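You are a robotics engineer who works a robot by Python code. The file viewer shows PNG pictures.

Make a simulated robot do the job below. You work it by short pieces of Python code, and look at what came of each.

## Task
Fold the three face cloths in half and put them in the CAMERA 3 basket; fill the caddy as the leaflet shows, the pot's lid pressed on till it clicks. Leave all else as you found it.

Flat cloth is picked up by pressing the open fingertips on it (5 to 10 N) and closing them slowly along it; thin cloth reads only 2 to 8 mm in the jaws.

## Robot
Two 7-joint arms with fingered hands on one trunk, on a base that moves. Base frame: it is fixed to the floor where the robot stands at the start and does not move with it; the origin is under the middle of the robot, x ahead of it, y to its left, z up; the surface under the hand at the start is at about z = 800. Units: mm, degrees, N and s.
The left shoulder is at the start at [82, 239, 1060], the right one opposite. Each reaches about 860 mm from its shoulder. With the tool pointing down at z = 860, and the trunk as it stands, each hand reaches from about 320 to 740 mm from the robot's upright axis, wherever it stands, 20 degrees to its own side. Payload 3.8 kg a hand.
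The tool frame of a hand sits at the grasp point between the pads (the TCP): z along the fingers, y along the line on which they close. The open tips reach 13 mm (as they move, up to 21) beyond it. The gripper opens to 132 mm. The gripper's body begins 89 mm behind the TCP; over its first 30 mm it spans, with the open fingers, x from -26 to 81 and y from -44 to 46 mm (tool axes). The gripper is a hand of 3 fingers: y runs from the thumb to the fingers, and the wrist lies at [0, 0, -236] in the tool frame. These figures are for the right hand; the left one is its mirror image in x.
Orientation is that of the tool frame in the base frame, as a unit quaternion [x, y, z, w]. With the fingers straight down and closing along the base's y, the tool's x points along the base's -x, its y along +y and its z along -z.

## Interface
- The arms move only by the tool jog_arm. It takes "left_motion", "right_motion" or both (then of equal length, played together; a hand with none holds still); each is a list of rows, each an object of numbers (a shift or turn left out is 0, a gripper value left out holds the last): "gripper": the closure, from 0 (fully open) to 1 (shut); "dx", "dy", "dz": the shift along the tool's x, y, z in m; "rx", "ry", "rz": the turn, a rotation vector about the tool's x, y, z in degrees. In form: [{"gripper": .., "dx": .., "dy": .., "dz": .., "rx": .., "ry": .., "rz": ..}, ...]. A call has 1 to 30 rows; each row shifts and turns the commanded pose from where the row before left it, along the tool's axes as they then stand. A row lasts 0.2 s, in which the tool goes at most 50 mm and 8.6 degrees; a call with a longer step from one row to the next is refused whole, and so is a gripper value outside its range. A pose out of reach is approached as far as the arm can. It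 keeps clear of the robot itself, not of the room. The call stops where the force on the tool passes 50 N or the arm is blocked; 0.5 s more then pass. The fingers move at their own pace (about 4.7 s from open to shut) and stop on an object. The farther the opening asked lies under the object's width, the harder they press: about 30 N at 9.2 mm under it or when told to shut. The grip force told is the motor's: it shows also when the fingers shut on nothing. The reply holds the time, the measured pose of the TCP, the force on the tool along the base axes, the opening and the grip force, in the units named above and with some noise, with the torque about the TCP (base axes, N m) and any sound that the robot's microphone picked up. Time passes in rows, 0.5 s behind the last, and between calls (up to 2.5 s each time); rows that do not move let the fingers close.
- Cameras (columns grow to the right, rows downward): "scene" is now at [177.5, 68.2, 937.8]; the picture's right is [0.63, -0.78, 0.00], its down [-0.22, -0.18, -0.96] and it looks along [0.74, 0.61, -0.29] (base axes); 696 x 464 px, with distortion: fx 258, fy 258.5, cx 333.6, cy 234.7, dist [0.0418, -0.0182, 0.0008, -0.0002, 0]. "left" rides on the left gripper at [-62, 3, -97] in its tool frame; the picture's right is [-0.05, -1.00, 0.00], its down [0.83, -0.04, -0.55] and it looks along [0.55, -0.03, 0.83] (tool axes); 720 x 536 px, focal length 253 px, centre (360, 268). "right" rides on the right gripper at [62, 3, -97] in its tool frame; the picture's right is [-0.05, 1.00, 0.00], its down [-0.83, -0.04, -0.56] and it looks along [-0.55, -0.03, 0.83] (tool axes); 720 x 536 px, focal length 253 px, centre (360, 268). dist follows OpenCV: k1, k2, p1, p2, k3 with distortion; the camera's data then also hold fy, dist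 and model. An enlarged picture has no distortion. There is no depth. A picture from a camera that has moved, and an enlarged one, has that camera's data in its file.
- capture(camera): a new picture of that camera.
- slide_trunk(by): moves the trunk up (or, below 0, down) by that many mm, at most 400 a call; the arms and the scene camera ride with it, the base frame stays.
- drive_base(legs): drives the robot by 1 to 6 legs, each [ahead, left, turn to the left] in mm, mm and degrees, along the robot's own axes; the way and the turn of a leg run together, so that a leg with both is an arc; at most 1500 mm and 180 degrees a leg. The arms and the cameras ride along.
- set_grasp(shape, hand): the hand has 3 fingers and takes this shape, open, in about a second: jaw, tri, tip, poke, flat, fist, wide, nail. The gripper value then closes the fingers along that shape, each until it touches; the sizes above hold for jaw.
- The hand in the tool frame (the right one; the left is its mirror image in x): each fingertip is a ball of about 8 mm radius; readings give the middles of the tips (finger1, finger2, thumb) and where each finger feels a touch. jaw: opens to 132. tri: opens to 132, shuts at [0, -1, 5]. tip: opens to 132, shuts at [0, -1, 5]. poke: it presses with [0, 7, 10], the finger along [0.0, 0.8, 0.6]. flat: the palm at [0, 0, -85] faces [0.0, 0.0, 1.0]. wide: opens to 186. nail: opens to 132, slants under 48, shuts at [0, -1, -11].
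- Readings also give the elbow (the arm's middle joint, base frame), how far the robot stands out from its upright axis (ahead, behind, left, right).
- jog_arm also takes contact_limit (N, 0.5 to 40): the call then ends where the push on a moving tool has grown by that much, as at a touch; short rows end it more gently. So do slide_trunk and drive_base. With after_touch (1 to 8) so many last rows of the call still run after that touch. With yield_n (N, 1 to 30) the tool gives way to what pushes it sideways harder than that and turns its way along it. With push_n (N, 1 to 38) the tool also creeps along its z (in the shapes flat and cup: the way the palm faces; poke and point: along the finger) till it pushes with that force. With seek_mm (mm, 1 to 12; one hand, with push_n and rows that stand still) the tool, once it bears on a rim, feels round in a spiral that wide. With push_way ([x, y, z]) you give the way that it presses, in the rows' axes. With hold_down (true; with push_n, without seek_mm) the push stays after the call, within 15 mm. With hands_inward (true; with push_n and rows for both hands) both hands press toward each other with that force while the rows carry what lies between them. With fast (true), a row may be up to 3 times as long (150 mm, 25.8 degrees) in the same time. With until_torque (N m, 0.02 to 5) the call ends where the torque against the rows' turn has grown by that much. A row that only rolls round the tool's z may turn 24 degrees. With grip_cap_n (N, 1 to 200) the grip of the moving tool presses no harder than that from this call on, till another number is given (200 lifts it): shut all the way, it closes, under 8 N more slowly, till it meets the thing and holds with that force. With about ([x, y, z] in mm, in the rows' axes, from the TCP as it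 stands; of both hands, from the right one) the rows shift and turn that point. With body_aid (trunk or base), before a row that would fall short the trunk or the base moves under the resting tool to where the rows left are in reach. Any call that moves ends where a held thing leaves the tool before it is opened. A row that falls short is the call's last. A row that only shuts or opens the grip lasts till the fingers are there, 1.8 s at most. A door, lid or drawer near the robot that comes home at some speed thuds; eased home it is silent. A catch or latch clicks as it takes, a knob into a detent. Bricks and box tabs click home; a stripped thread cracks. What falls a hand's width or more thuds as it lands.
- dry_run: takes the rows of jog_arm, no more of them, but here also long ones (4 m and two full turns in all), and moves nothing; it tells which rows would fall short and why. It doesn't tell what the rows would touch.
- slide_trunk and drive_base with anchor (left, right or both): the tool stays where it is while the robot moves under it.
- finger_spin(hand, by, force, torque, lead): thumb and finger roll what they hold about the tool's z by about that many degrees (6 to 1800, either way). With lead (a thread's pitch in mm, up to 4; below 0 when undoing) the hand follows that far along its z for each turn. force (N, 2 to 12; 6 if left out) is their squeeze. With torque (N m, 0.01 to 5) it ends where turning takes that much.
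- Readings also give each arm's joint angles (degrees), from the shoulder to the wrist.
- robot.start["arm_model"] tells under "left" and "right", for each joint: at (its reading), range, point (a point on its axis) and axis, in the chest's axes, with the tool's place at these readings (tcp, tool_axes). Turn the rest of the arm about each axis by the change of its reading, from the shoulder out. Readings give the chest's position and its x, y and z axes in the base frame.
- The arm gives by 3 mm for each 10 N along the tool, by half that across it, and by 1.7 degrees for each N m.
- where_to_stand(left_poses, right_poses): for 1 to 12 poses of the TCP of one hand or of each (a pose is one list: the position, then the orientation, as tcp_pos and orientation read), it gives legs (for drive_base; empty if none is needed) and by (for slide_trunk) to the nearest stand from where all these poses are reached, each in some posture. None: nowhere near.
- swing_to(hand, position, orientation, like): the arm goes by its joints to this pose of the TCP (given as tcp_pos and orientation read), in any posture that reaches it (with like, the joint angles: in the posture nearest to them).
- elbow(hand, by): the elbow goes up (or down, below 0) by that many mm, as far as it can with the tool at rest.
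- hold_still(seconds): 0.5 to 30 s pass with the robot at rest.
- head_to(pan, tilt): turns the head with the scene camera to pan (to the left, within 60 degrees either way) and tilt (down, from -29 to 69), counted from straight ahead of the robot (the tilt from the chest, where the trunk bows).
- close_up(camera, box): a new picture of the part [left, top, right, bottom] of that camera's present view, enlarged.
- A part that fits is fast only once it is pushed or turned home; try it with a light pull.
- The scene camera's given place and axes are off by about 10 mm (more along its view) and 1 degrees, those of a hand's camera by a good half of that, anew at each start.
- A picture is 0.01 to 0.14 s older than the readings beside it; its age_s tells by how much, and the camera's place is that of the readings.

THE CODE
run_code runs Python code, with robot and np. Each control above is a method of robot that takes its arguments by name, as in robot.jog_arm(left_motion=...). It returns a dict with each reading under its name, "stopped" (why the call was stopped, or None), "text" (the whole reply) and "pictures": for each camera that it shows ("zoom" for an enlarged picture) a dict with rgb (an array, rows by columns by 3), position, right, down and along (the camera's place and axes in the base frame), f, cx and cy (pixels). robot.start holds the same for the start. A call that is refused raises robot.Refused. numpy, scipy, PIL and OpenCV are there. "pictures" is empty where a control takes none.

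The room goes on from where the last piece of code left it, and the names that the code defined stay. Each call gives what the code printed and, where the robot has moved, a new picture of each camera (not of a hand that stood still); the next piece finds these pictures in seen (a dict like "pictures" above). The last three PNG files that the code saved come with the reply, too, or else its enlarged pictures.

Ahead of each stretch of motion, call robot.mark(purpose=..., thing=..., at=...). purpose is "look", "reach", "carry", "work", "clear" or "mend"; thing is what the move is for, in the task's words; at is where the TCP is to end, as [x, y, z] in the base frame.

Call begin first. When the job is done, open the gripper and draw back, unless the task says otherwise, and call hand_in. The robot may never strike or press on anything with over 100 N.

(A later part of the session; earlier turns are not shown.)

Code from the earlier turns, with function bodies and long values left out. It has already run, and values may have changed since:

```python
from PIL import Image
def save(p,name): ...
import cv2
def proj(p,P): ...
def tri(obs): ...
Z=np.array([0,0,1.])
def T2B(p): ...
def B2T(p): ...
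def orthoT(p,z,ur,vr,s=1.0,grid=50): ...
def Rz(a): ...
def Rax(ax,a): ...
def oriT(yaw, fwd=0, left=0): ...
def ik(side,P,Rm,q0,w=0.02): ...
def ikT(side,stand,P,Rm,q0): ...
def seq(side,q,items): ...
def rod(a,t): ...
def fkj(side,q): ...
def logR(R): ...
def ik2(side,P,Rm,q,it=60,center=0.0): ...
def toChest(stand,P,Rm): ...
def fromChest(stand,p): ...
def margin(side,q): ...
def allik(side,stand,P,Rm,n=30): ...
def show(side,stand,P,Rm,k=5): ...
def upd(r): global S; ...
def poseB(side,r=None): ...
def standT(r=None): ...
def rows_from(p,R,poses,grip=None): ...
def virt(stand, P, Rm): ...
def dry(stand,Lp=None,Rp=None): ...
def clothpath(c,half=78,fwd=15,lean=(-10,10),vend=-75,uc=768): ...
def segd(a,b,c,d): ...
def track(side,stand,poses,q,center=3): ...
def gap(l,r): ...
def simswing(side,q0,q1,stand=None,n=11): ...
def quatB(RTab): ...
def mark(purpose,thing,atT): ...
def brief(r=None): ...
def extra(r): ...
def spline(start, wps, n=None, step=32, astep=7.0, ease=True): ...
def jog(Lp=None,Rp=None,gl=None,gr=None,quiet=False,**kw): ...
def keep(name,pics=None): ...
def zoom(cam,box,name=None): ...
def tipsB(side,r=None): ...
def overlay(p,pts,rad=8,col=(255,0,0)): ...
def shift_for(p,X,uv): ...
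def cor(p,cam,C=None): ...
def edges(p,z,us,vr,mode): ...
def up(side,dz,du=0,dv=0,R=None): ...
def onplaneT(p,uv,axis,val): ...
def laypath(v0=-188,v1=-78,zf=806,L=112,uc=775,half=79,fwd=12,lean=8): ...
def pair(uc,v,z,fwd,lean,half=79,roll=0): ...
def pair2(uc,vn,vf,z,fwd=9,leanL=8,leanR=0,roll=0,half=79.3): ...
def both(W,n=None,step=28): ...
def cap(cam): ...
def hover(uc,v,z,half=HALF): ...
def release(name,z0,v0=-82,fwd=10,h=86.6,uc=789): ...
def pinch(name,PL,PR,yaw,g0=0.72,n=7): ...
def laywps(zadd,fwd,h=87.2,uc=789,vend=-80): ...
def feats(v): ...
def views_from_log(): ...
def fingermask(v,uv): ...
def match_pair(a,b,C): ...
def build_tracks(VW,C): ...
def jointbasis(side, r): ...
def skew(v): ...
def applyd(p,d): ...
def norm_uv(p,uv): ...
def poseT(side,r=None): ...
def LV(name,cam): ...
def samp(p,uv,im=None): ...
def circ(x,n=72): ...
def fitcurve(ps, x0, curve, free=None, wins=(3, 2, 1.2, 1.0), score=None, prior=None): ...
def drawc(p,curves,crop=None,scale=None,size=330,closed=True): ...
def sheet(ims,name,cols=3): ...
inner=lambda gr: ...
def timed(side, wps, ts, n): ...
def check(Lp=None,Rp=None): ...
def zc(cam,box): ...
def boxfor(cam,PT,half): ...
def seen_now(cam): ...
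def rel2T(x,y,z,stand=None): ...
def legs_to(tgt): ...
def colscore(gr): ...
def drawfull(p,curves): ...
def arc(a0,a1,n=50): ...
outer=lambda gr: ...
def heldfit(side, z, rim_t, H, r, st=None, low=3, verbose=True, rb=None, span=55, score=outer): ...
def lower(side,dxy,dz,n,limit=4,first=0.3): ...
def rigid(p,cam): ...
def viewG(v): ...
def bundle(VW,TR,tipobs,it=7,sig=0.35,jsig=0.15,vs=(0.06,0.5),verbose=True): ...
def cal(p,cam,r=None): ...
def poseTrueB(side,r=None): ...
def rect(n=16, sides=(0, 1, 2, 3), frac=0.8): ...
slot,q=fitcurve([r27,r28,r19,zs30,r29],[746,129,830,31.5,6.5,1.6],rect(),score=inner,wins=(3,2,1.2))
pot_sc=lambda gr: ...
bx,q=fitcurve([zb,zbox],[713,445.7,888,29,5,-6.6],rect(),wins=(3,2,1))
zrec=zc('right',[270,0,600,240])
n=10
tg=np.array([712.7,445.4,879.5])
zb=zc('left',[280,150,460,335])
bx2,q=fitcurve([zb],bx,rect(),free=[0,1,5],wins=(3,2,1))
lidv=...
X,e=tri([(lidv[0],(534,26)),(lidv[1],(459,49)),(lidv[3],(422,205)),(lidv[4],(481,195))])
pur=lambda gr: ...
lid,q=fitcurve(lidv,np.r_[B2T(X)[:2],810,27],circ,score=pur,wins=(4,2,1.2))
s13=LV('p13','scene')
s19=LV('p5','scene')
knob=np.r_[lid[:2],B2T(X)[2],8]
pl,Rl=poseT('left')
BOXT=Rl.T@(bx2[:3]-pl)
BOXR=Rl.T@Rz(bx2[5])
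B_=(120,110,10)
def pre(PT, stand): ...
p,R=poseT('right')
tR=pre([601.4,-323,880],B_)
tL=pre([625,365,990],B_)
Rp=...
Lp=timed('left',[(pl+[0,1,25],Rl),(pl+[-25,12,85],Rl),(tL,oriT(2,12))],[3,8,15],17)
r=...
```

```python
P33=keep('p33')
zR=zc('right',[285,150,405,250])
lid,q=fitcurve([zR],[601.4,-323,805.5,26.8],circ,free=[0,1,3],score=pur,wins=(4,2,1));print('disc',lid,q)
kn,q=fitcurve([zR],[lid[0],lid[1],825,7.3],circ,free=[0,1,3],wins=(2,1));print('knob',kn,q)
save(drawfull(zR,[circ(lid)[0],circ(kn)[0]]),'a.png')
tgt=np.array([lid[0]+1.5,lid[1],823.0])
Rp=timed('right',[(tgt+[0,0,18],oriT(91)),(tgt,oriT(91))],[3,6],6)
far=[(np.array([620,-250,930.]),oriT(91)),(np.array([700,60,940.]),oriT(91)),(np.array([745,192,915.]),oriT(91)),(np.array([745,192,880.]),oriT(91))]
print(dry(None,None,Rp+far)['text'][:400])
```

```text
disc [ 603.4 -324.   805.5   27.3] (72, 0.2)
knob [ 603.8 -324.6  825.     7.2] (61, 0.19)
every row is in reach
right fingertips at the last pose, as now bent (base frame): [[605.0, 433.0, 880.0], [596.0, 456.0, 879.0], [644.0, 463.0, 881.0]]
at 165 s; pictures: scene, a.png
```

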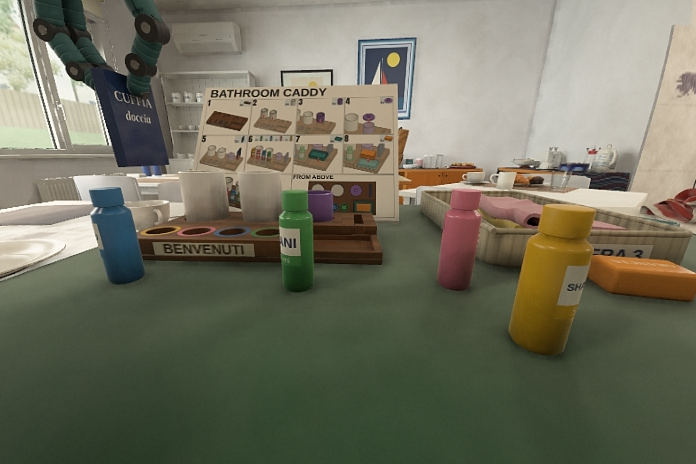

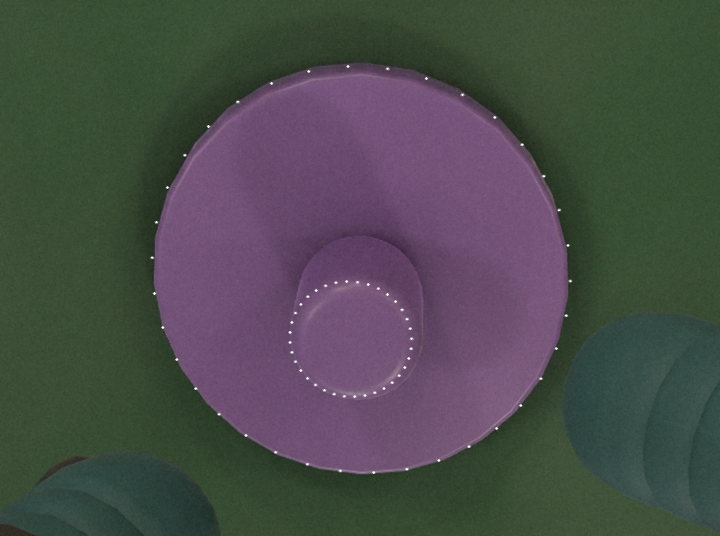

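```python
mark('reach',"pot's lid",[603.8,-323.6,823])
r=upd(robot.set_grasp(shape='tri',hand='right'));print(r['right_fingertips'],r['right_opening'],r['time_s'])
Rp=timed('right',[(np.array([603.8,-323.6,838]),oriT(91))],[14],16)
r=jog(None,Rp,None,0.76);print(r['right_fingertips'])
```

```text
[[12.0, 71.7, 5.9], [-11.5, 72.7, 6.2], [-0.3, -73.3, 4.6]] 124.2 165.4
t 168.9 stopped None stand [118.3 104.5   9.3] chest [111.8, 163.4, 1067.3]
  left [624.6 361.2 989.6] x [-98.  -7. -21.] z [ 21.1   0.8 -97.7] open 7.5 grip 10.1 F [-0.4  0.5  0.1] q [120.  70. -66. 104. -84.  94. -32.]
  right [ 603.8 -323.7  837.7] x [   2. -100.   -0.] z [   0.2    0.3 -100. ] open 30.9 grip 0.1 F [-0.7 -0.1 -0.1] q [ 87. 115. -74. 108. -75.  71.  23.]
  extra {'left_mean force': [-0.52, 0.33, 0.08], 'left_touch': [[-11.3, 5.0, 4.3], [12.1, 6.1, 3.9], [-0.1, -5.2, 4.1]], 'right_mean force': [-0.44, -0.24, -0.08], "right joints allow a turn about the tool's z of": [150.0, -190.0], 'stops so far': 2}
[[11.7, 23.9, 4.7], [-12.0, 23.8, 5.6], [0.1, -25.3, 3.7]]
at 169 s; pictures: scene, right
```

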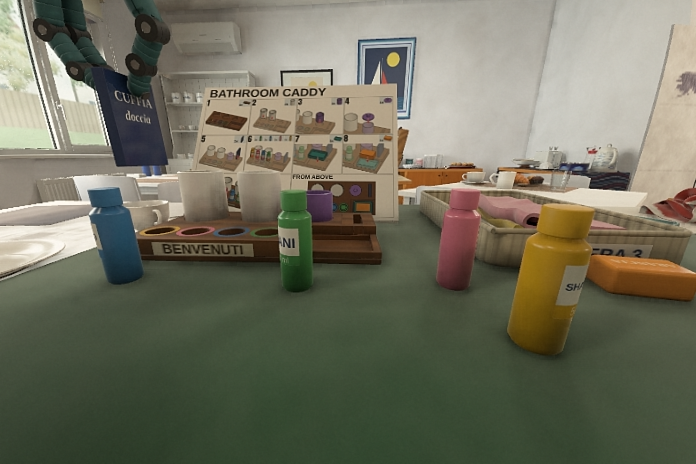

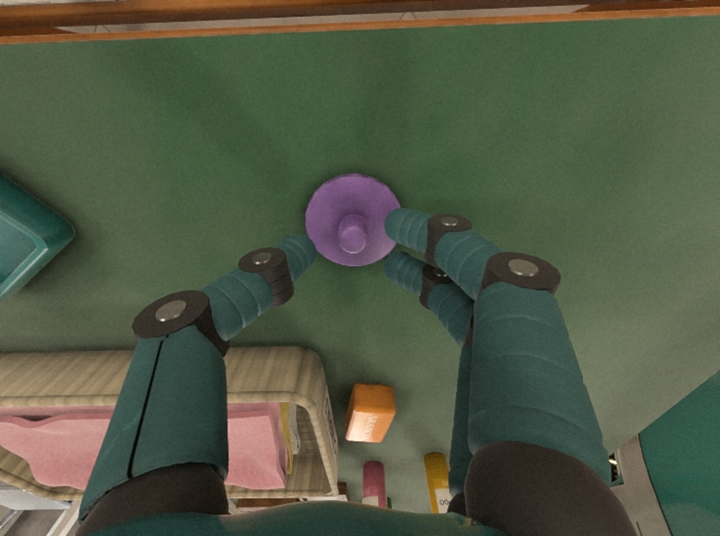

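```python
zR=zc('right',[285,160,425,280])
lid,q=fitcurve([zR],[603.4,-323.6,805.5,27.2],circ,free=[0,1],score=pur,wins=(3,2,1));print('disc',lid,q)
tgt=np.array([lid[0]+2.8,lid[1]+0.3,822.5])
r=jog(None,timed('right',[(tgt,oriT(91))],[3],3),None,0.83,contact_limit=4)
r=upd(robot.jog_arm(right_motion=[{'gripper':1.0}],grip_cap_n=10));brief();extra(r);print(r['right_fingertips'])
zR=zc('right',[270,165,450,300]);save(zR,'a.png')
```

```text
disc [ 603.2 -323.9  805.5   27.2] (61, 0.25)
t 170.1 stopped None stand [118.3 104.5   9.3] chest [111.8, 163.4, 1067.4]
  left [624.5 361.1 989.6] x [-98.  -7. -21.] z [ 21.1   0.8 -97.7] open 7.5 grip 10.1 F [-0.3  0.6  0. ] q [120.  70. -66. 104. -84.  94. -32.]
  right [ 606.1 -322.8  823.4] x [   2. -100.   -0.] z [   0.2    0.3 -100. ] open 22.5 grip 0.0 F [-0.7 -0.1 -0.1] q [ 86. 113. -75. 108. -76.  69.  23.]
  extra {'left_touch': [[-11.5, 4.7, 5.6], [11.5, 6.0, 4.4], [0.5, -5.1, 4.4]], "right joints allow a turn about the tool's z of": [140.0, -190.0], 'stops so far': 2}
t 171.6 stopped None stand [118.3 104.5   9.3] chest [111.8, 163.4, 1067.4]
  left [624.5 361.2 989.6] x [-98.  -7. -21.] z [ 21.1   0.8 -97.7] open 7.5 grip 9.8 F [-0.4  0.4  0. ] q [120.  70. -66. 104. -84.  94. -32.]
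  right [ 606.1 -323.1  823.6] x [   2. -100.   -0.] z [   0.2    0.3 -100. ] open 5.7 grip 7.2 F [-0.4 -0.   0.3] q [ 86. 113. -75. 108. -76.  69.  23.]
  extra {'left_mean force': [-0.52, 0.34, 0.08], 'left_touch': [[-11.0, 4.9, 5.7], [11.5, 6.5, 4.0], [0.4, -4.8, 3.9]], 'right_mean force': [-0.53, -0.23, 0.16], 'right_touch': [[5.9, 7.7, 5.7], [-6.4, 7.2, 5.0], [1.0, -4.7, 4.6]], "right joints allow a turn about the tool's z of": [140.0, -190.0], 'stops so far': 2}
[[12.1, 10.8, 6.0], [-12.7, 9.6, 5.5], [0.4, -12.9, 4.3]]
at 172 s; pictures: scene, right, a.png
```

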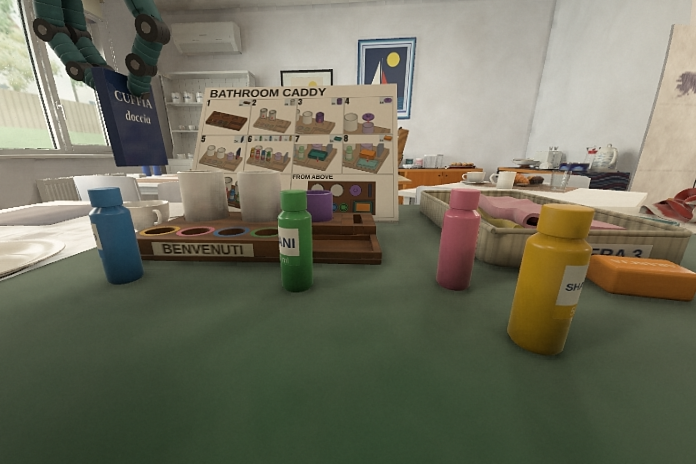

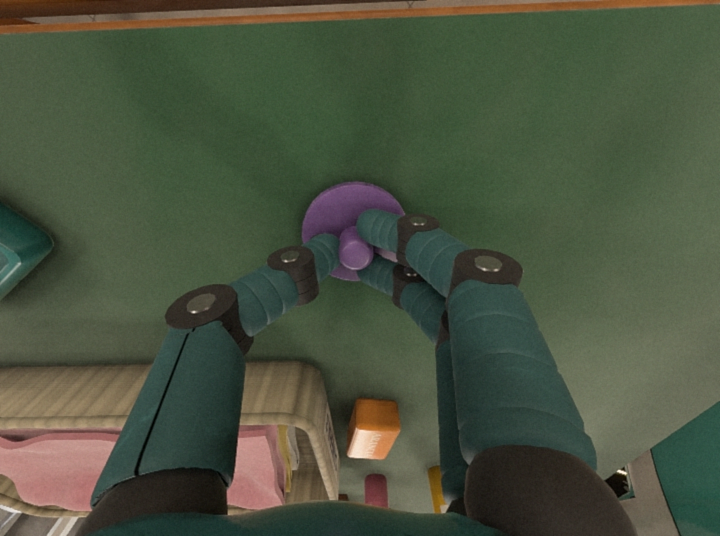

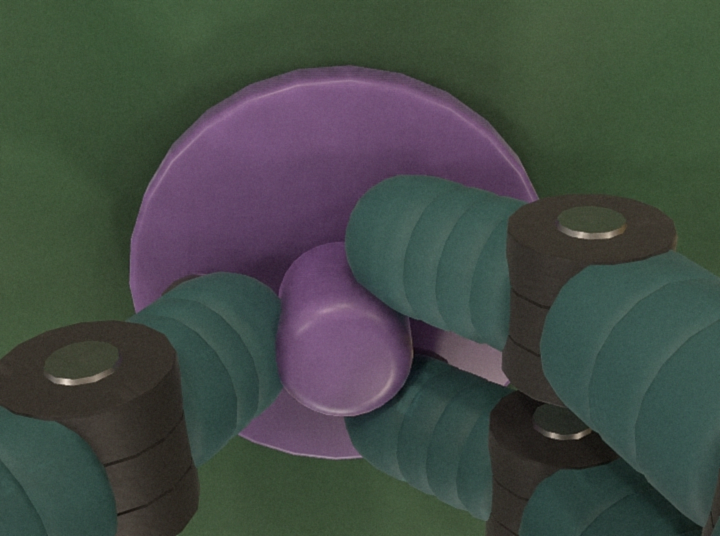

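```python
def lidfit(z,x0,tilt=False):
    def cv(x):
        P1_,N1=arc(-175,-15,40)([0,0,0,x[3]]);P2_,N2=arc(65,105,10)([0,0,0,x[3]])
        Rm=Rax([1,0,0],x[4])@Rax([0,1,0],x[5]);return np.vstack([P1_-[0,0,2.5],P2_+[0,0,1.5]])@Rm.T+x[:3],np.vstack([N1,N2])
    x,q=fitcurve([z],x0,cv,free=[0,1,3] if not tilt else [0,1],score=lambda gr:np.linalg.norm(gr,axis=2),wins=(2,1.2,0.8));return x,q,cv(x)[0]
lx,q,pts=lidfit(zR,np.array([603.2,-323.7,804.5,26.8,0,0]));p,R=poseT('right');LIDT=R.T@(lx[:3]-p);print(lx,q,LIDT);ZLID0=zR;RLID=R.copy()
save(drawfull(zR,[pts]),'a.png')
tgt=np.array([744.6,192,904])-np.r_[(oriT(91)@LIDT)[:2],0]
Rp=timed('right',[(p+[0,0,25],R),([630,-270,905],R),([690,-40,935],R),([738,150,925],R),(tgt,R)],[3,7,13,19,23],23)
if check(None,Rp):
    mark('carry',"pot's lid",tgt-[0,0,12]);r=jog(None,Rp)
```

```text
[ 604.6 -323.1  804.5   27.3    0.     0. ] (42, 0.07) [ 0.   1.6 19.1]
right 23 max step 46 mm 0.0 deg
every row is in reach
right 
t 176.6 stopped None stand [118.3 104.5   9.3] chest [111.8, 163.3, 1067.6]
  left [624.6 361.1 989.6] x [-98.  -7. -21.] z [ 21.1   0.8 -97.7] open 6.9 grip 10.1 F [-0.3  0.6  0.2] q [120.  70. -66. 104. -84.  94. -32.]
  right [747.  191.9 904.1] x [   2. -100.   -0.] z [   0.3    0.1 -100. ] open 5.4 grip 10.2 F [-0.2 -0.2 -0.2] q [121.  28. -71.  50. -89.  96.  57.]
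  extra {'left_touch': [[-11.0, 4.5, 5.0], [12.3, 5.9, 4.6], [0.6, -4.8, 3.6]], 'right_touch': [[7.1, 8.1, 4.5], [-5.8, 6.8, 4.4], [0.6, -4.7, 4.0]], "right joints allow a turn about the tool's z of": [110.0, -220.0], 'stops so far': 2}
at 177 s; pictures: scene, right, a.png
```

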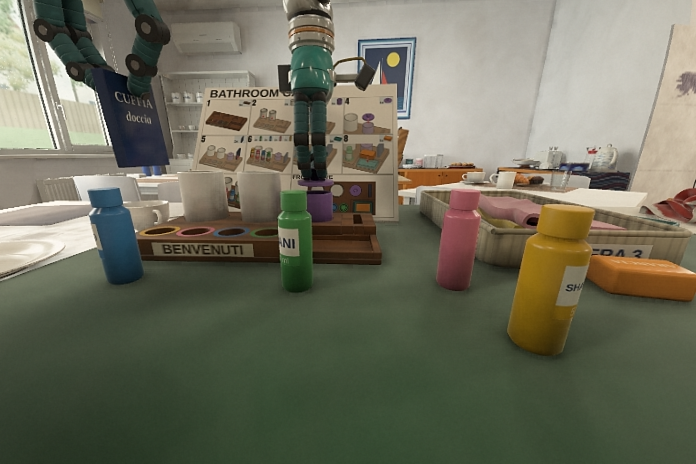

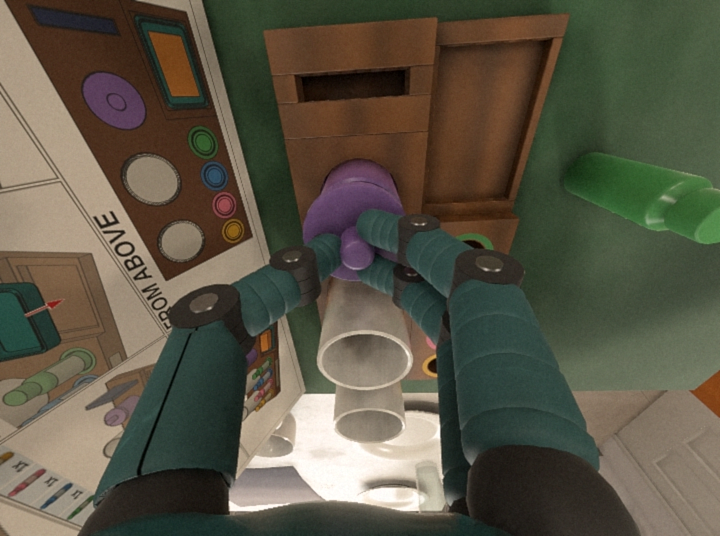

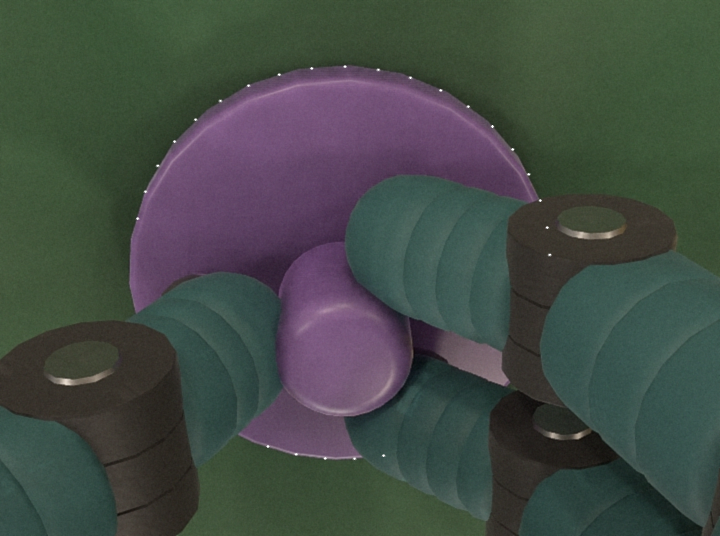

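```python
P34=keep('p34')
zR=zc('right',[270,150,450,300]);p,R=poseT('right')
lx,q,pts=lidfit(zR,np.r_[p+R@LIDT,27.3,0,0],tilt=True);print(lx,q,R.T@(lx[:3]-p))
pr_,q=fitcurve([zR],[744.6,192,869.7,25.6],arc(-145,-35),free=[0,1],wins=(2,1.2,0.8));print('pot rim',pr_,q)
l33=LV('p33','left');print('pot from left',fitcurve([l33],[744.6,192,869.7,25.6],circ,free=[0,1],score=lambda gr:-(gr[...,0]+gr[...,2]),wins=(3,2,1)))
print('pot at release',fitcurve([LV('p32','right')],[744.6,192,869.7,25.6],circ,free=[0,1,2],score=lambda gr:-(gr[...,0]+gr[...,2]),wins=(3,2,1)))
zs34=zc('right',[260,20,440,150]);sl2,q=fitcurve([zs34],slot,rect(),free=[0,1,3,4,5],score=inner,wins=(2,1));print('slot',sl2,q)
save(drawfull(zR,[pts,arc(-145,-35)(pr_)[0]]),'a.png')
zoom('scene',[280,160,355,215],'b.png')
```

```text
[745.4 192.  885.1  27.3   0.    0. ] (34, 0.2) [-0.1  1.7 19.1]
pot rim [746.7 193.  869.7  25.6] (28, 0.25)
pot from left (array([743.6, 192.8, 869.7,  25.6]), (72, 0.27))
pot at release (array([744.1, 191.7, 869.9,  25.6]), (66, 0.08))
slot [746.  126.8 828.9  31.7   6.5   1.6] (61, 0.08)
at 177 s; pictures: a.png, b.png
```

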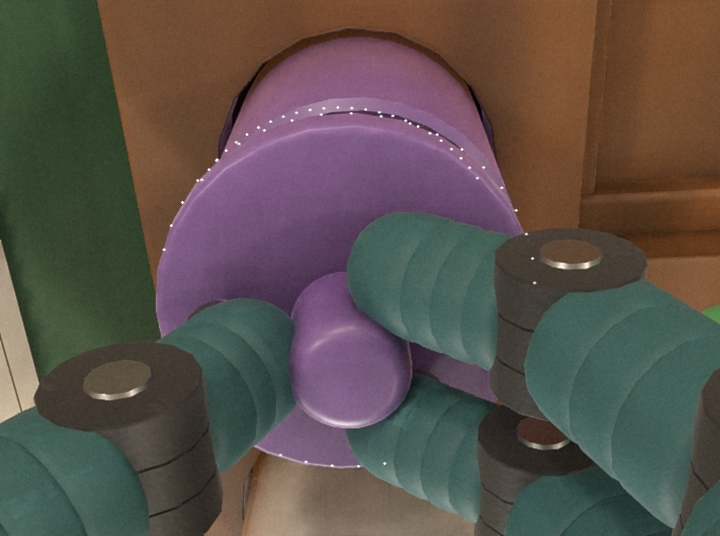

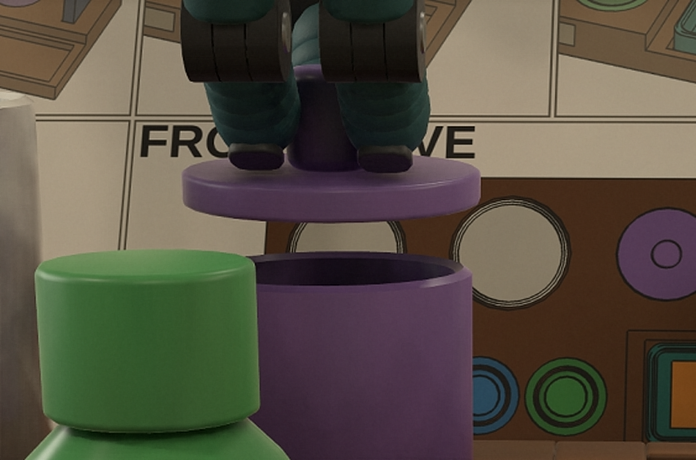

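```python
pr_,q=fitcurve([zR],[744.1,191.2,869.7,25.6],arc(-140,-75),free=[0,1],score=lambda gr:-gr.sum(2),wins=(1.2,0.8,0.6));print('pot rim',pr_,q)
zz=zc('right',[310,160,400,215]);save(drawfull(zz,[arc(-150,-60)(pr_)[0],pts]),'a.png')
```

```text
pot rim [744.2 191.7 869.7  25.6] (45, 0.03)
at 177 s; pictures: a.png
```

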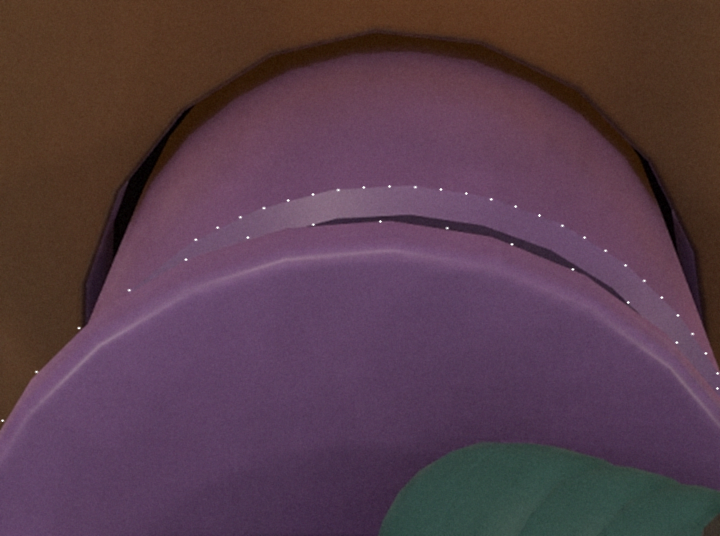

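```python
r=lower('right',(-1.2,-0.3),16,6,limit=3)
mark('work',"pot's lid",poseT('right')[0]-[0,0,3])
r=upd(robot.jog_arm(right_motion=[{}]*8,push_n=20));brief();extra(r)
zoom('scene',[280,160,355,215],'b.png')
```

```text
t 178.4 stopped stopped in row 6 (right hand): the force on the tool changed by as much as was asked; the commanded pose now lies on the row's line, as far along as the tool got stand [118.3 104.5   9.3] chest [111.7, 163.3, 1067.6]
  left [624.4 361.1 989.5] x [-98.  -7. -21.] z [ 21.1   0.8 -97.7] open 6.9 grip 9.9 F [-0.3  0.6  0.1] q [120.  70. -66. 104. -84.  94. -32.]
  right [746.2 192.1 892.6] x [   2. -100.   -0.] z [   0.3    0.1 -100. ] open 5.7 grip 10.1 F [-0.1  0.   1. ] q [120.  28. -71.  51. -89.  95.  57.]
  extra {'left_touch': [[-11.8, 6.0, 4.6], [12.2, 6.4, 4.5], [0.3, -4.8, 4.1]], 'right_touch': [[7.0, 8.2, 5.3], [-6.1, 6.9, 4.9], [1.2, -4.9, 3.6]], "right joints allow a turn about the tool's z of": [110.0, -230.0], 'stops so far': 2, 'stopped in row 6 (right hand)': "the force on the tool changed by as much as was asked; the commanded pose now lies on the row's line, as far along as the tool got"}
t 180.2 stopped None stand [118.3 104.5   9.3] chest [110.6, 162.6, 1067.8]
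  left [623.4 361.  990. ] x [-98.  -7. -21.] z [ 21.1   0.8 -97.7] open 6.9 grip 10.0 F [-0.2  0.5  0. ] q [120.  70. -66. 104. -84.  94. -32.]
  right [746.2 192.3 890. ] x [   2. -100.   -1.] z [   1.     0.6 -100. ] open 6.9 grip 10.6 F [ 0.1 -1.3 19.5] q [119.  28. -71.  52. -90.  95.  58.]
  extra {'left_mean force': [-0.43, 0.36, 0.04], 'left_touch': [[-11.1, 4.5, 4.6], [12.0, 5.8, 4.9], [-0.2, -5.4, 4.1]], 'right_mean force': [0.75, -0.85, 15.49], 'right_touch': [[8.6, 7.9, 8.3], [-6.0, 7.1, 6.9], [1.1, -8.1, 7.1]], "right joints allow a turn about the tool's z of": [110.0, -230.0], 'heard': 'snap', 'stops so far': 2}
at 180 s; pictures: scene, right, b.png
```

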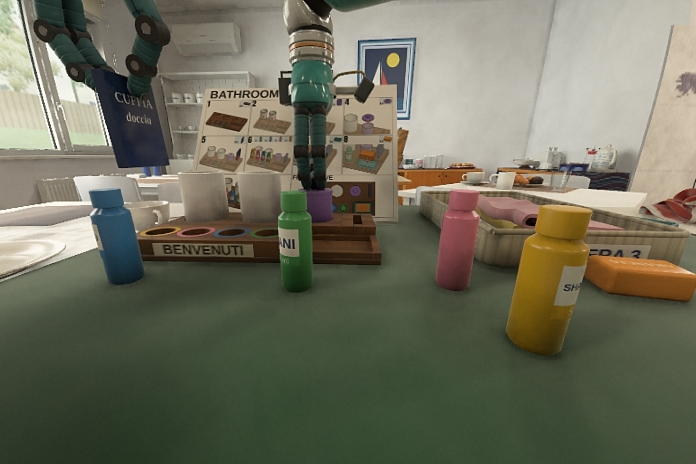

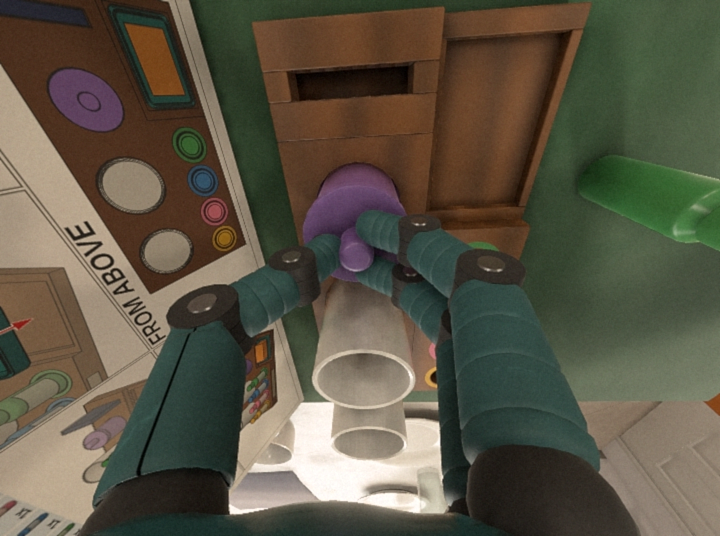

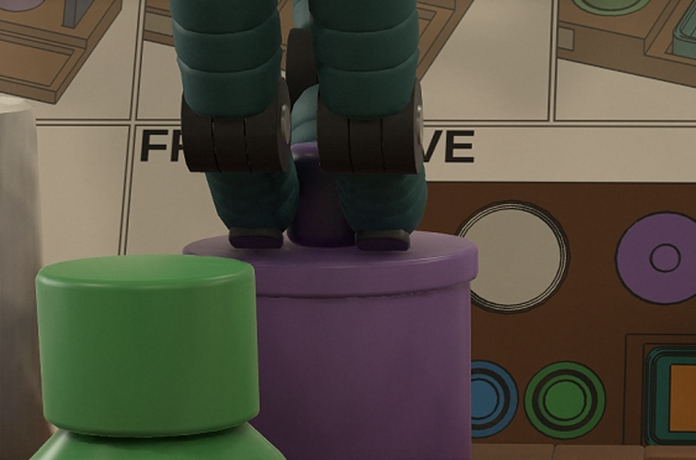

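```python
r=upd(robot.jog_arm(right_motion=[{'dz':-0.005},{'dz':-0.004},{'dz':-0.003}]));brief();extra(r)
zoom('scene',[280,160,355,215],'b.png')
```

```text
t 181.1 stopped None stand [118.3 104.5   9.3] chest [111.7, 163.3, 1067.4]
  left [624.5 361.2 989.8] x [-98.  -7. -21.] z [ 21.1   0.8 -97.7] open 6.9 grip 10.3 F [-0.4  0.6  0. ] q [120.  70. -66. 104. -84.  94. -32.]
  right [745.6 192.2 891.2] x [   2. -100.   -0.] z [   0.3    0.1 -100. ] open 6.6 grip 10.0 F [-0.1 -0.4  0.9] q [120.  28. -71.  51. -89.  95.  58.]
  extra {'left_touch': [[-11.2, 5.1, 5.0], [11.9, 5.1, 4.4], [0.0, -4.9, 4.4]], 'right_touch': [[6.7, 8.3, 5.1], [-6.1, 6.9, 4.7], [1.3, -4.7, 4.5]], "right joints allow a turn about the tool's z of": [110.0, -230.0], 'stops so far': 2}
at 181 s; pictures: scene, b.png
```

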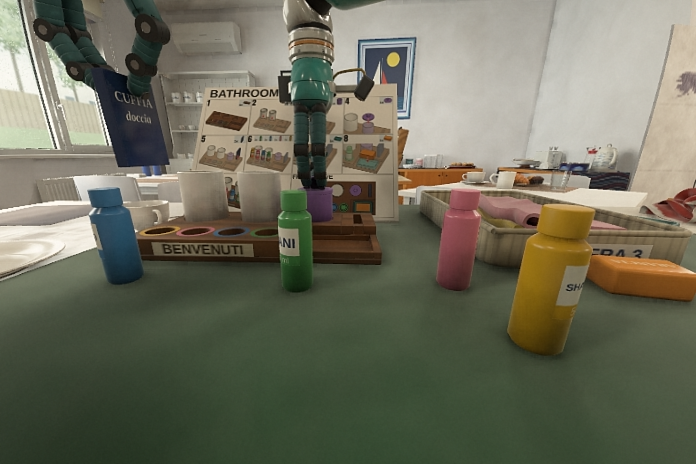

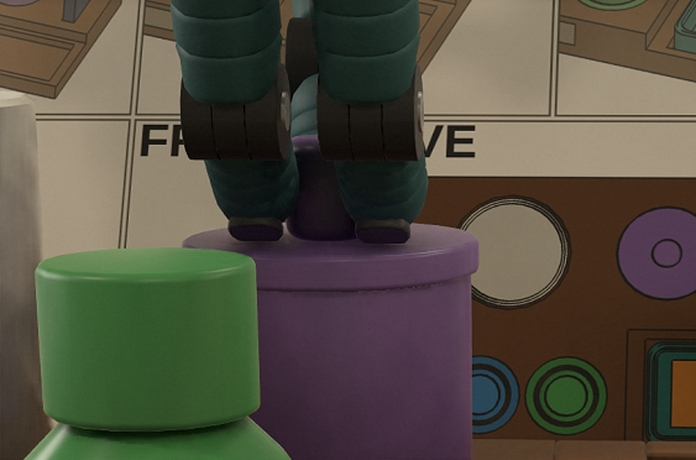

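```python
r=upd(robot.jog_arm(right_motion=[{'dz':-0.0025},{'dz':-0.002}]));brief();extra(r)
zoom('scene',[280,160,355,215],'b.png')
```

```text
t 181.8 stopped None stand [118.3 104.5   9.3] chest [111.7, 163.2, 1067.5]
  left [624.5 361.2 990. ] x [-98.  -7. -21.] z [ 21.1   0.8 -97.7] open 6.9 grip 10.0 F [-0.5  0.5 -0.1] q [120.  70. -66. 104. -84.  94. -32.]
  right [745.5 192.3 895.3] x [   2. -100.   -0.] z [   0.3    0.1 -100. ] open 6.3 grip 9.8 F [-0.4 -0.  -0.5] q [120.  28. -71.  51. -89.  96.  58.]
  extra {'left_touch': [[-10.2, 4.6, 4.5], [11.9, 6.5, 4.2], [0.2, -5.1, 4.0]], 'right_touch': [[6.9, 7.5, 4.1], [-6.5, 7.1, 5.1], [0.6, -4.9, 3.4]], "right joints allow a turn about the tool's z of": [110.0, -230.0], 'stops so far': 2}
at 182 s; pictures: scene, right, b.png
```

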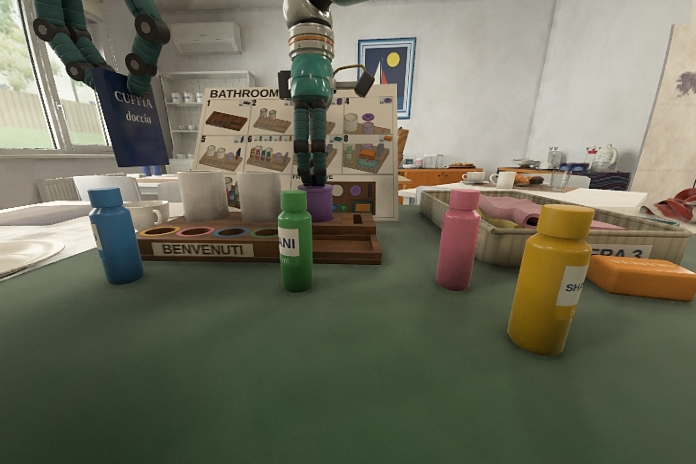

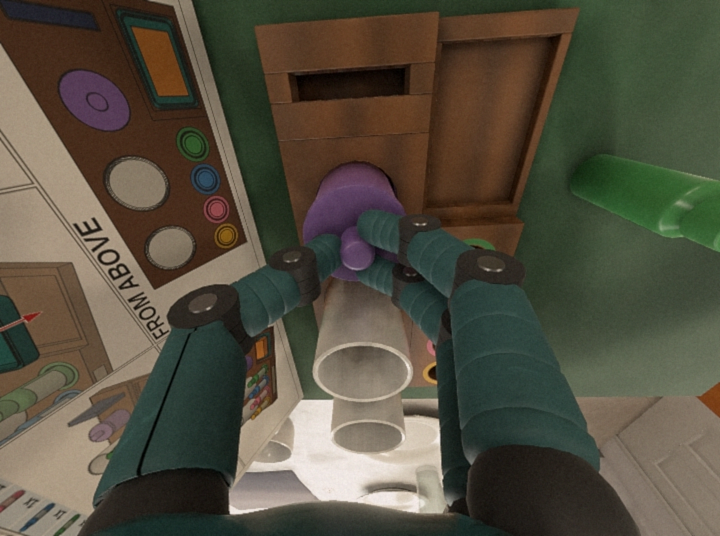

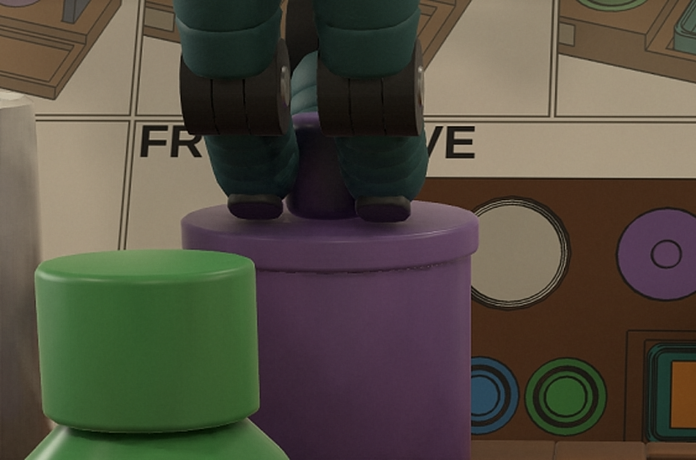

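```python
P35=keep('p35')
def rrect(n=14,frac=0.7): return rect(n=n,frac=frac)
dv_=[LV('p6','right'),LV('p19','left'),LV('p20','left'),LV('p9','left'),LV('p24','right'),LV('p7','left'),LV('p14','left'),LV('p33','right')]
orthoT(dv_[0],822,(740,890),(-400,-250),3.2,grid=20).save('t1.png');orthoT(dv_[2],822,(740,890),(-400,-250),3.2,grid=20).save('t2.png')
sheet([np.array(Image.open('t1.png')),np.array(Image.open('t2.png'))],'a.png',2)
zrec2=zc('right',[410,0,600,240])
sheet([np.array(orthoT(p_,817,(615,715),(85,235),4,grid=10)) for p_ in (zrec2,LV('p26','right'),LV('p33','left'),LV('p19','right'))],'b.png',2)
zoom('scene',[300,200,400,275],'c.png')
```

```text
at 182 s; pictures: a.png, b.png, c.png
```

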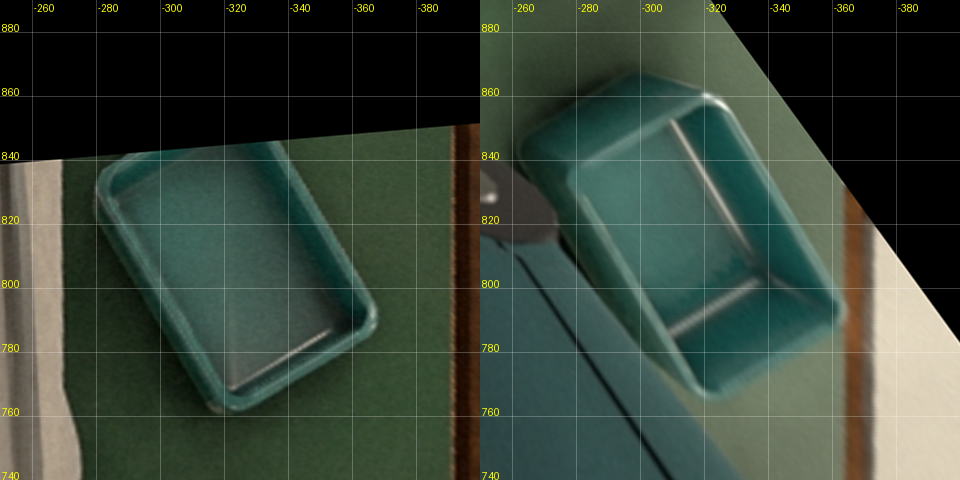

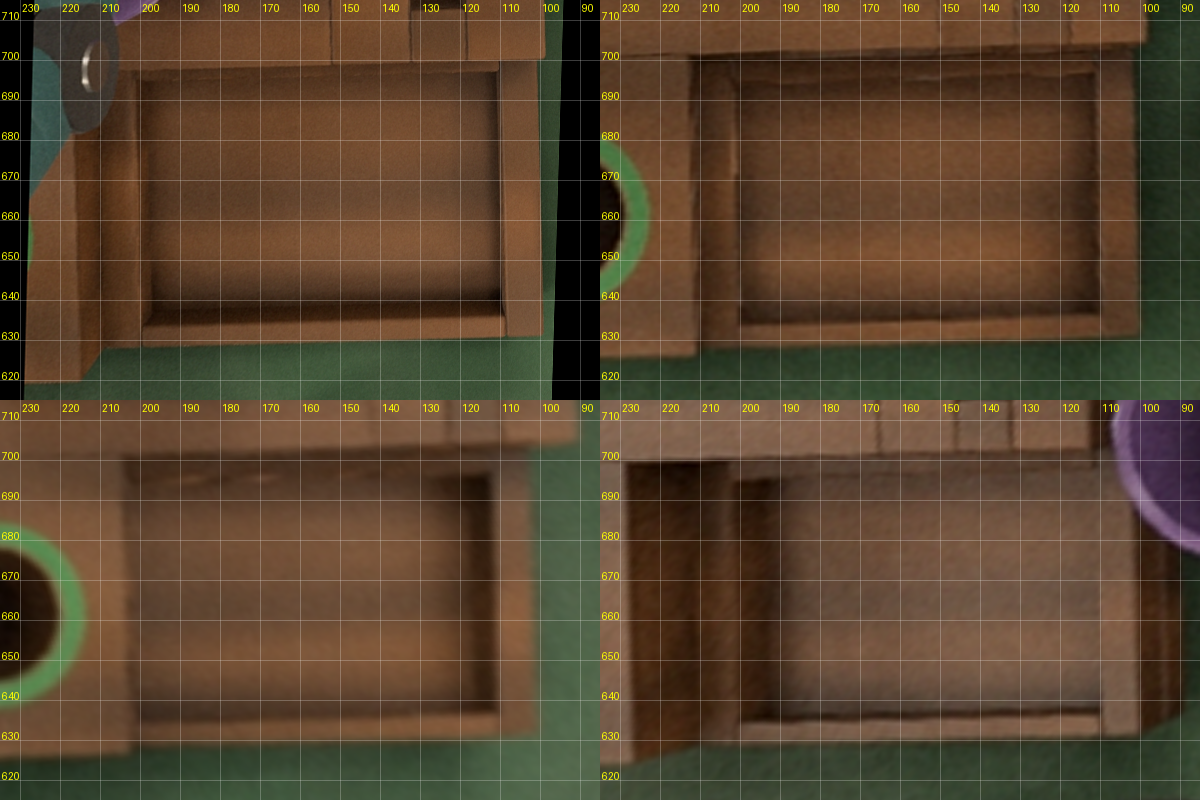

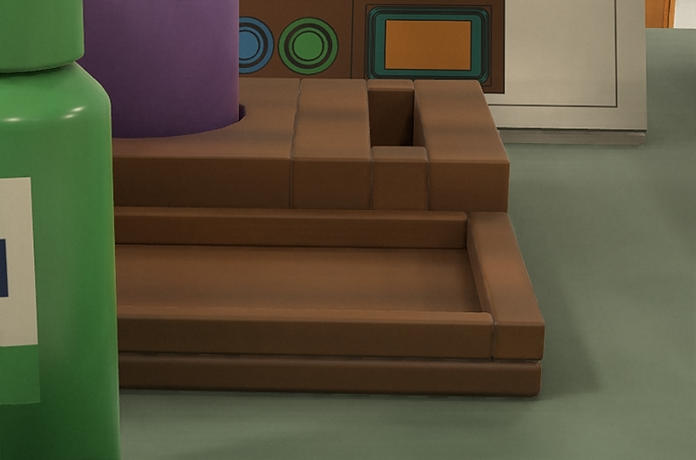

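```python
dish,q=fitcurve([dv_[0],dv_[1],dv_[3],dv_[4],dv_[6]],[812,-322,821,43,28.5,31],rect(n=14,frac=0.65),wins=(3,2,1.2),score=lambda gr:np.abs(gr[...,1]+gr[...,2]-2*gr[...,0])+0.3*np.abs(gr[...,1]));print('dish',dish,q)
sheet([drawc(p_,[rect(n=14,frac=0.65)(dish)[0]]) for p_ in (dv_[0],dv_[1],dv_[3],dv_[4],dv_[6],dv_[7])],'a.png')
rec,q=fitcurve([zrec2,LV('p26','right'),zrec],[665.5,155.7,817,44.8,30.5,91.5],rect(sides=(0,1,2)),free=[0,1,2,3],wins=(2,1.2));print('recess',rec,q)
p,R=poseT('right');pl,Rl=poseT('left')
nrm=Rz(dish[5]+90)[:,0];DP=dish[:3]+nrm*(dish[4]-1.5);print(DP)
Rp=timed('right',[(p-[0,0,3.5],R),(p-[0,0,3.5],R),(p+[0,0,3],R),(p+[0,-25,45],R),([770,-100,945],oriT(65)),([DP[0],DP[1],868],oriT(dish[5]))],[1,3,5,8,15,23],23)
boxhand=lambda c,yaw:(np.array(c)-(Rz(yaw)@BOXR.T)@BOXT,Rz(yaw)@BOXR.T)
print(boxhand([746,128,930],1.5))
Lp=timed('left',[(pl+[0.5,0,0],Rl),boxhand([690,240,995],2),boxhand([738,140,965],1.5),boxhand([746,128,930],1.5)],[9,16,20,23],23)
ok=check(Lp,Rp);print(dry(None,Lp+[boxhand([746,128,896],1.5)],None)['text'][:200])
```

```text
dish [ 811.5 -323.4  821.2   43.2   27.7   31.2] (208, 0.42)
recess [664.9 155.  816.2  45.8  30.5  91.5] (138, 0.23)
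[ 797.9 -301.   821.2]
(array([743.6, 127.1, 921.2]), array([[-1. , -0.1,  0.2],
       [-0.1,  1. ,  0. ],
       [-0.2,  0. , -1. ]]))
left 23 max step 35 mm 0.3 deg
right 23 max step 47 mm 4.2 deg
every row is in reach
left 
left hand would fall short: row 17, 18, 19, 20, 21, 22, 23 (row 17: the arm would meet the other arm; short by 29.0 mm and 0.0 degrees; the last pose is in reach with the trunk moved by 100.0 mm; with
at 182 s; pictures: scene, a.png
```

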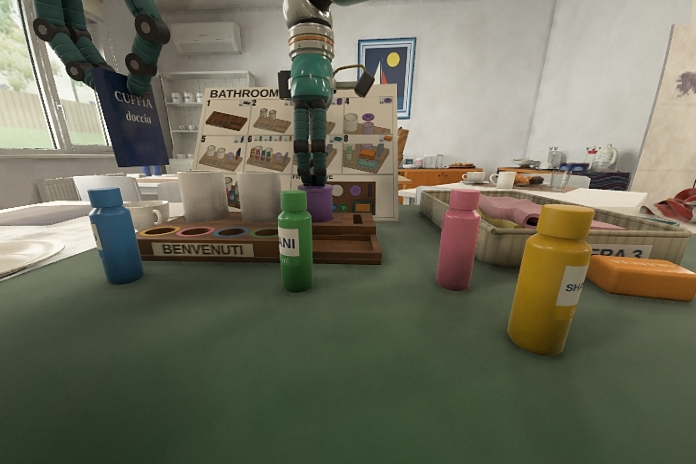

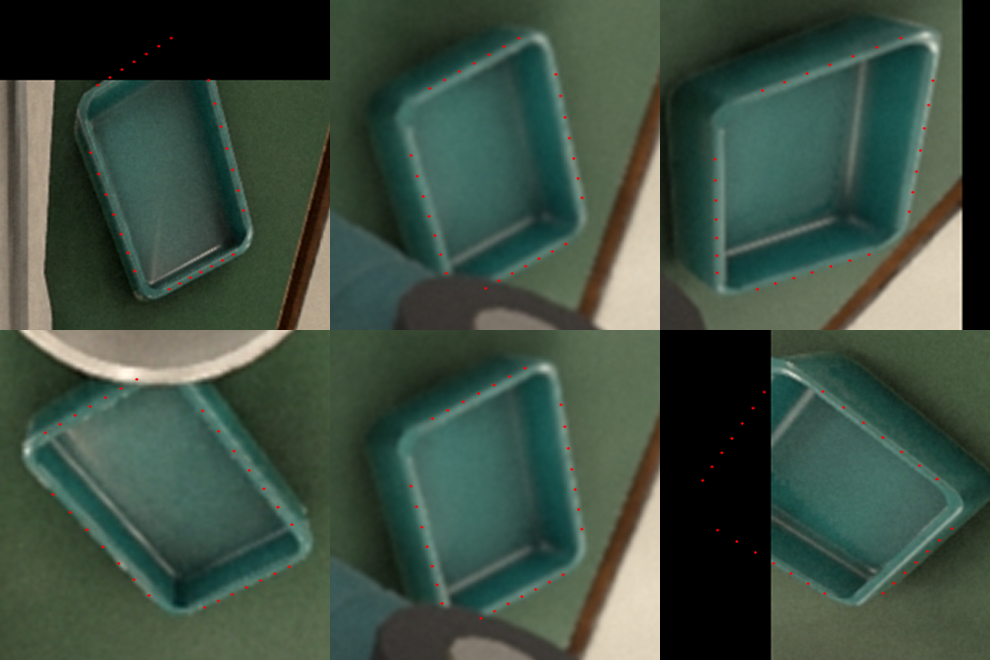

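```python
Lp=timed('left',[(pl+[0.5,0,0],Rl),boxhand([680,245,1000],2),boxhand([722,148,985],1.5),boxhand([742,129,952],1.5),boxhand([746,128,930],1.5)],[9,15,19,22,24],24)
Rp=Rp+[Rp[-1]]
ok=check(Lp+[boxhand([746,128,896],1.5)],Rp+[(np.array([DP[0],DP[1],821.]),oriT(dish[5]))])
if ok:
    mark('carry','shower-cap box',boxhand([746,128,896],1.5)[0]);r=jog(Lp,Rp,None,[None]+[0.8]*23)
```

```text
left 25 max step 34 mm 0.3 deg
right 25 max step 47 mm 4.2 deg
every row is in reach
left 
t 187.8 stopped None stand [118.3 104.5   9.3] chest [111.7, 163.3, 1067.5]
  left [743.7 126.8 922.4] x [-98.  -7. -21.] z [ 20.3   4.2 -97.8] open 7.2 grip 9.9 F [-0.3  0.6  0.3] q [126.  20. -74.  55. -94.  90. -34.]
  right [ 797.5 -301.1  866.3] x [-85. -52.   1.] z [  -0.9   -0.6 -100. ] open 26.7 grip 0.0 F [-0.7  0.1 -0.2] q [100.  77. -67.  53. -86.  92.  68.]
  extra {'left_touch': [[-11.2, 4.9, 5.1], [11.6, 5.8, 4.7], [0.6, -6.0, 3.5]], "left joints allow a turn about the tool's z of": [130.0, -210.0], "right joints allow a turn about the tool's z of": [100.0, -240.0], 'stops so far': 2}
at 188 s; pictures: scene, right, left
```

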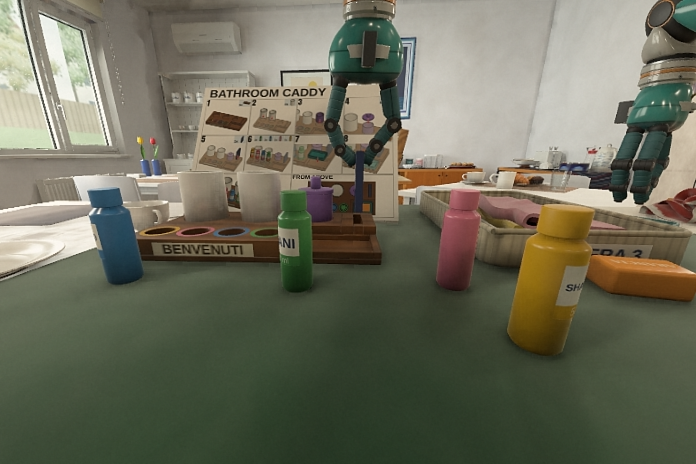

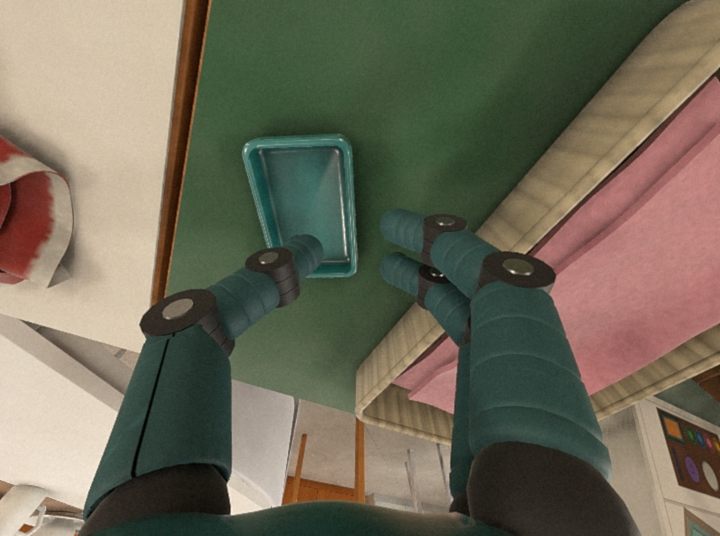

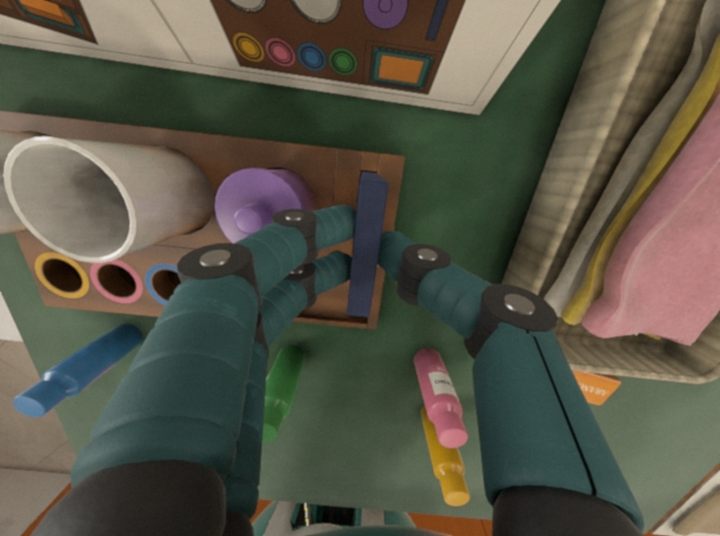

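```python
P36=keep('p36')
zs=zc('scene',[305,160,410,240]);zl=zc('left',[315,140,425,222]);zl2=zc('left',[280,150,460,335])
p,R=poseT('left');c=p+R@BOXT
bx3,q=fitcurve([zl2],np.r_[c,29.7,5.4,1.5],rect(),free=[0,1,5],wins=(2,1));print('box top',bx3,q,c)
def boxcorners(c,yaw,H=87.2,hl=29.5,hw=5.35):
    a=Rz(yaw)[:,0];b=Rz(yaw)[:,1];return [np.array([c+a*hl*i+b*hw*j-Z*H*k for i,j in ((1,1),(1,-1),(-1,-1),(-1,1))]) for k in (0,1)]
def drawpoly(p,polys,cols=((255,255,0),(255,0,0),(0,255,255))):
    im=p['rgb'].copy()
    for P_,col in zip(polys,cols):
        for w in proj(p,T2B(P_))-.5: cv2.drawMarker(im,(int(round(w[0])),int(round(w[1]))),col,cv2.MARKER_CROSS,9,1)
    return im
top,bot=boxcorners(bx3[:3],bx3[5]);sl=boxcorners(np.array([746,127.4,829.3]),1.55,0,31.6,6.5)[0]
save(drawpoly(zs,[top,bot,sl]),'a.png');save(drawpoly(zl,[top,bot,sl]),'b.png')
print(proj(zs,T2B(top)),proj(zs,T2B(bot)),proj(zs,T2B(sl)),proj(zl,T2B(bot)),proj(zl,T2B(sl)))
```

```text
box top [746.8 127.  931.2  29.7   5.4   1.1] (51, 0.06) [746.1 127.7 931.2]
[[332.9 -46.8]
 [372.4 -46.9]
 [382.  -50.8]
 [336.1 -50.6]] [[326.6 269.9]
 [363.8 270.2]
 [371.4 314.5]
 [328.6 314. ]] [[319.4 318.4]
 [363.9 318.9]
 [374.3 374. ]
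 [322.5 373.3]] [[308.8 203.6]
 [410.4 215.5]
 [342.8 745.9]
 [252.7 736.1]] [[295.  186.8]
 [409.9 199.2]
 [346.9 730. ]
 [244.9 719.7]]
at 188 s; pictures: a.png, b.png
```

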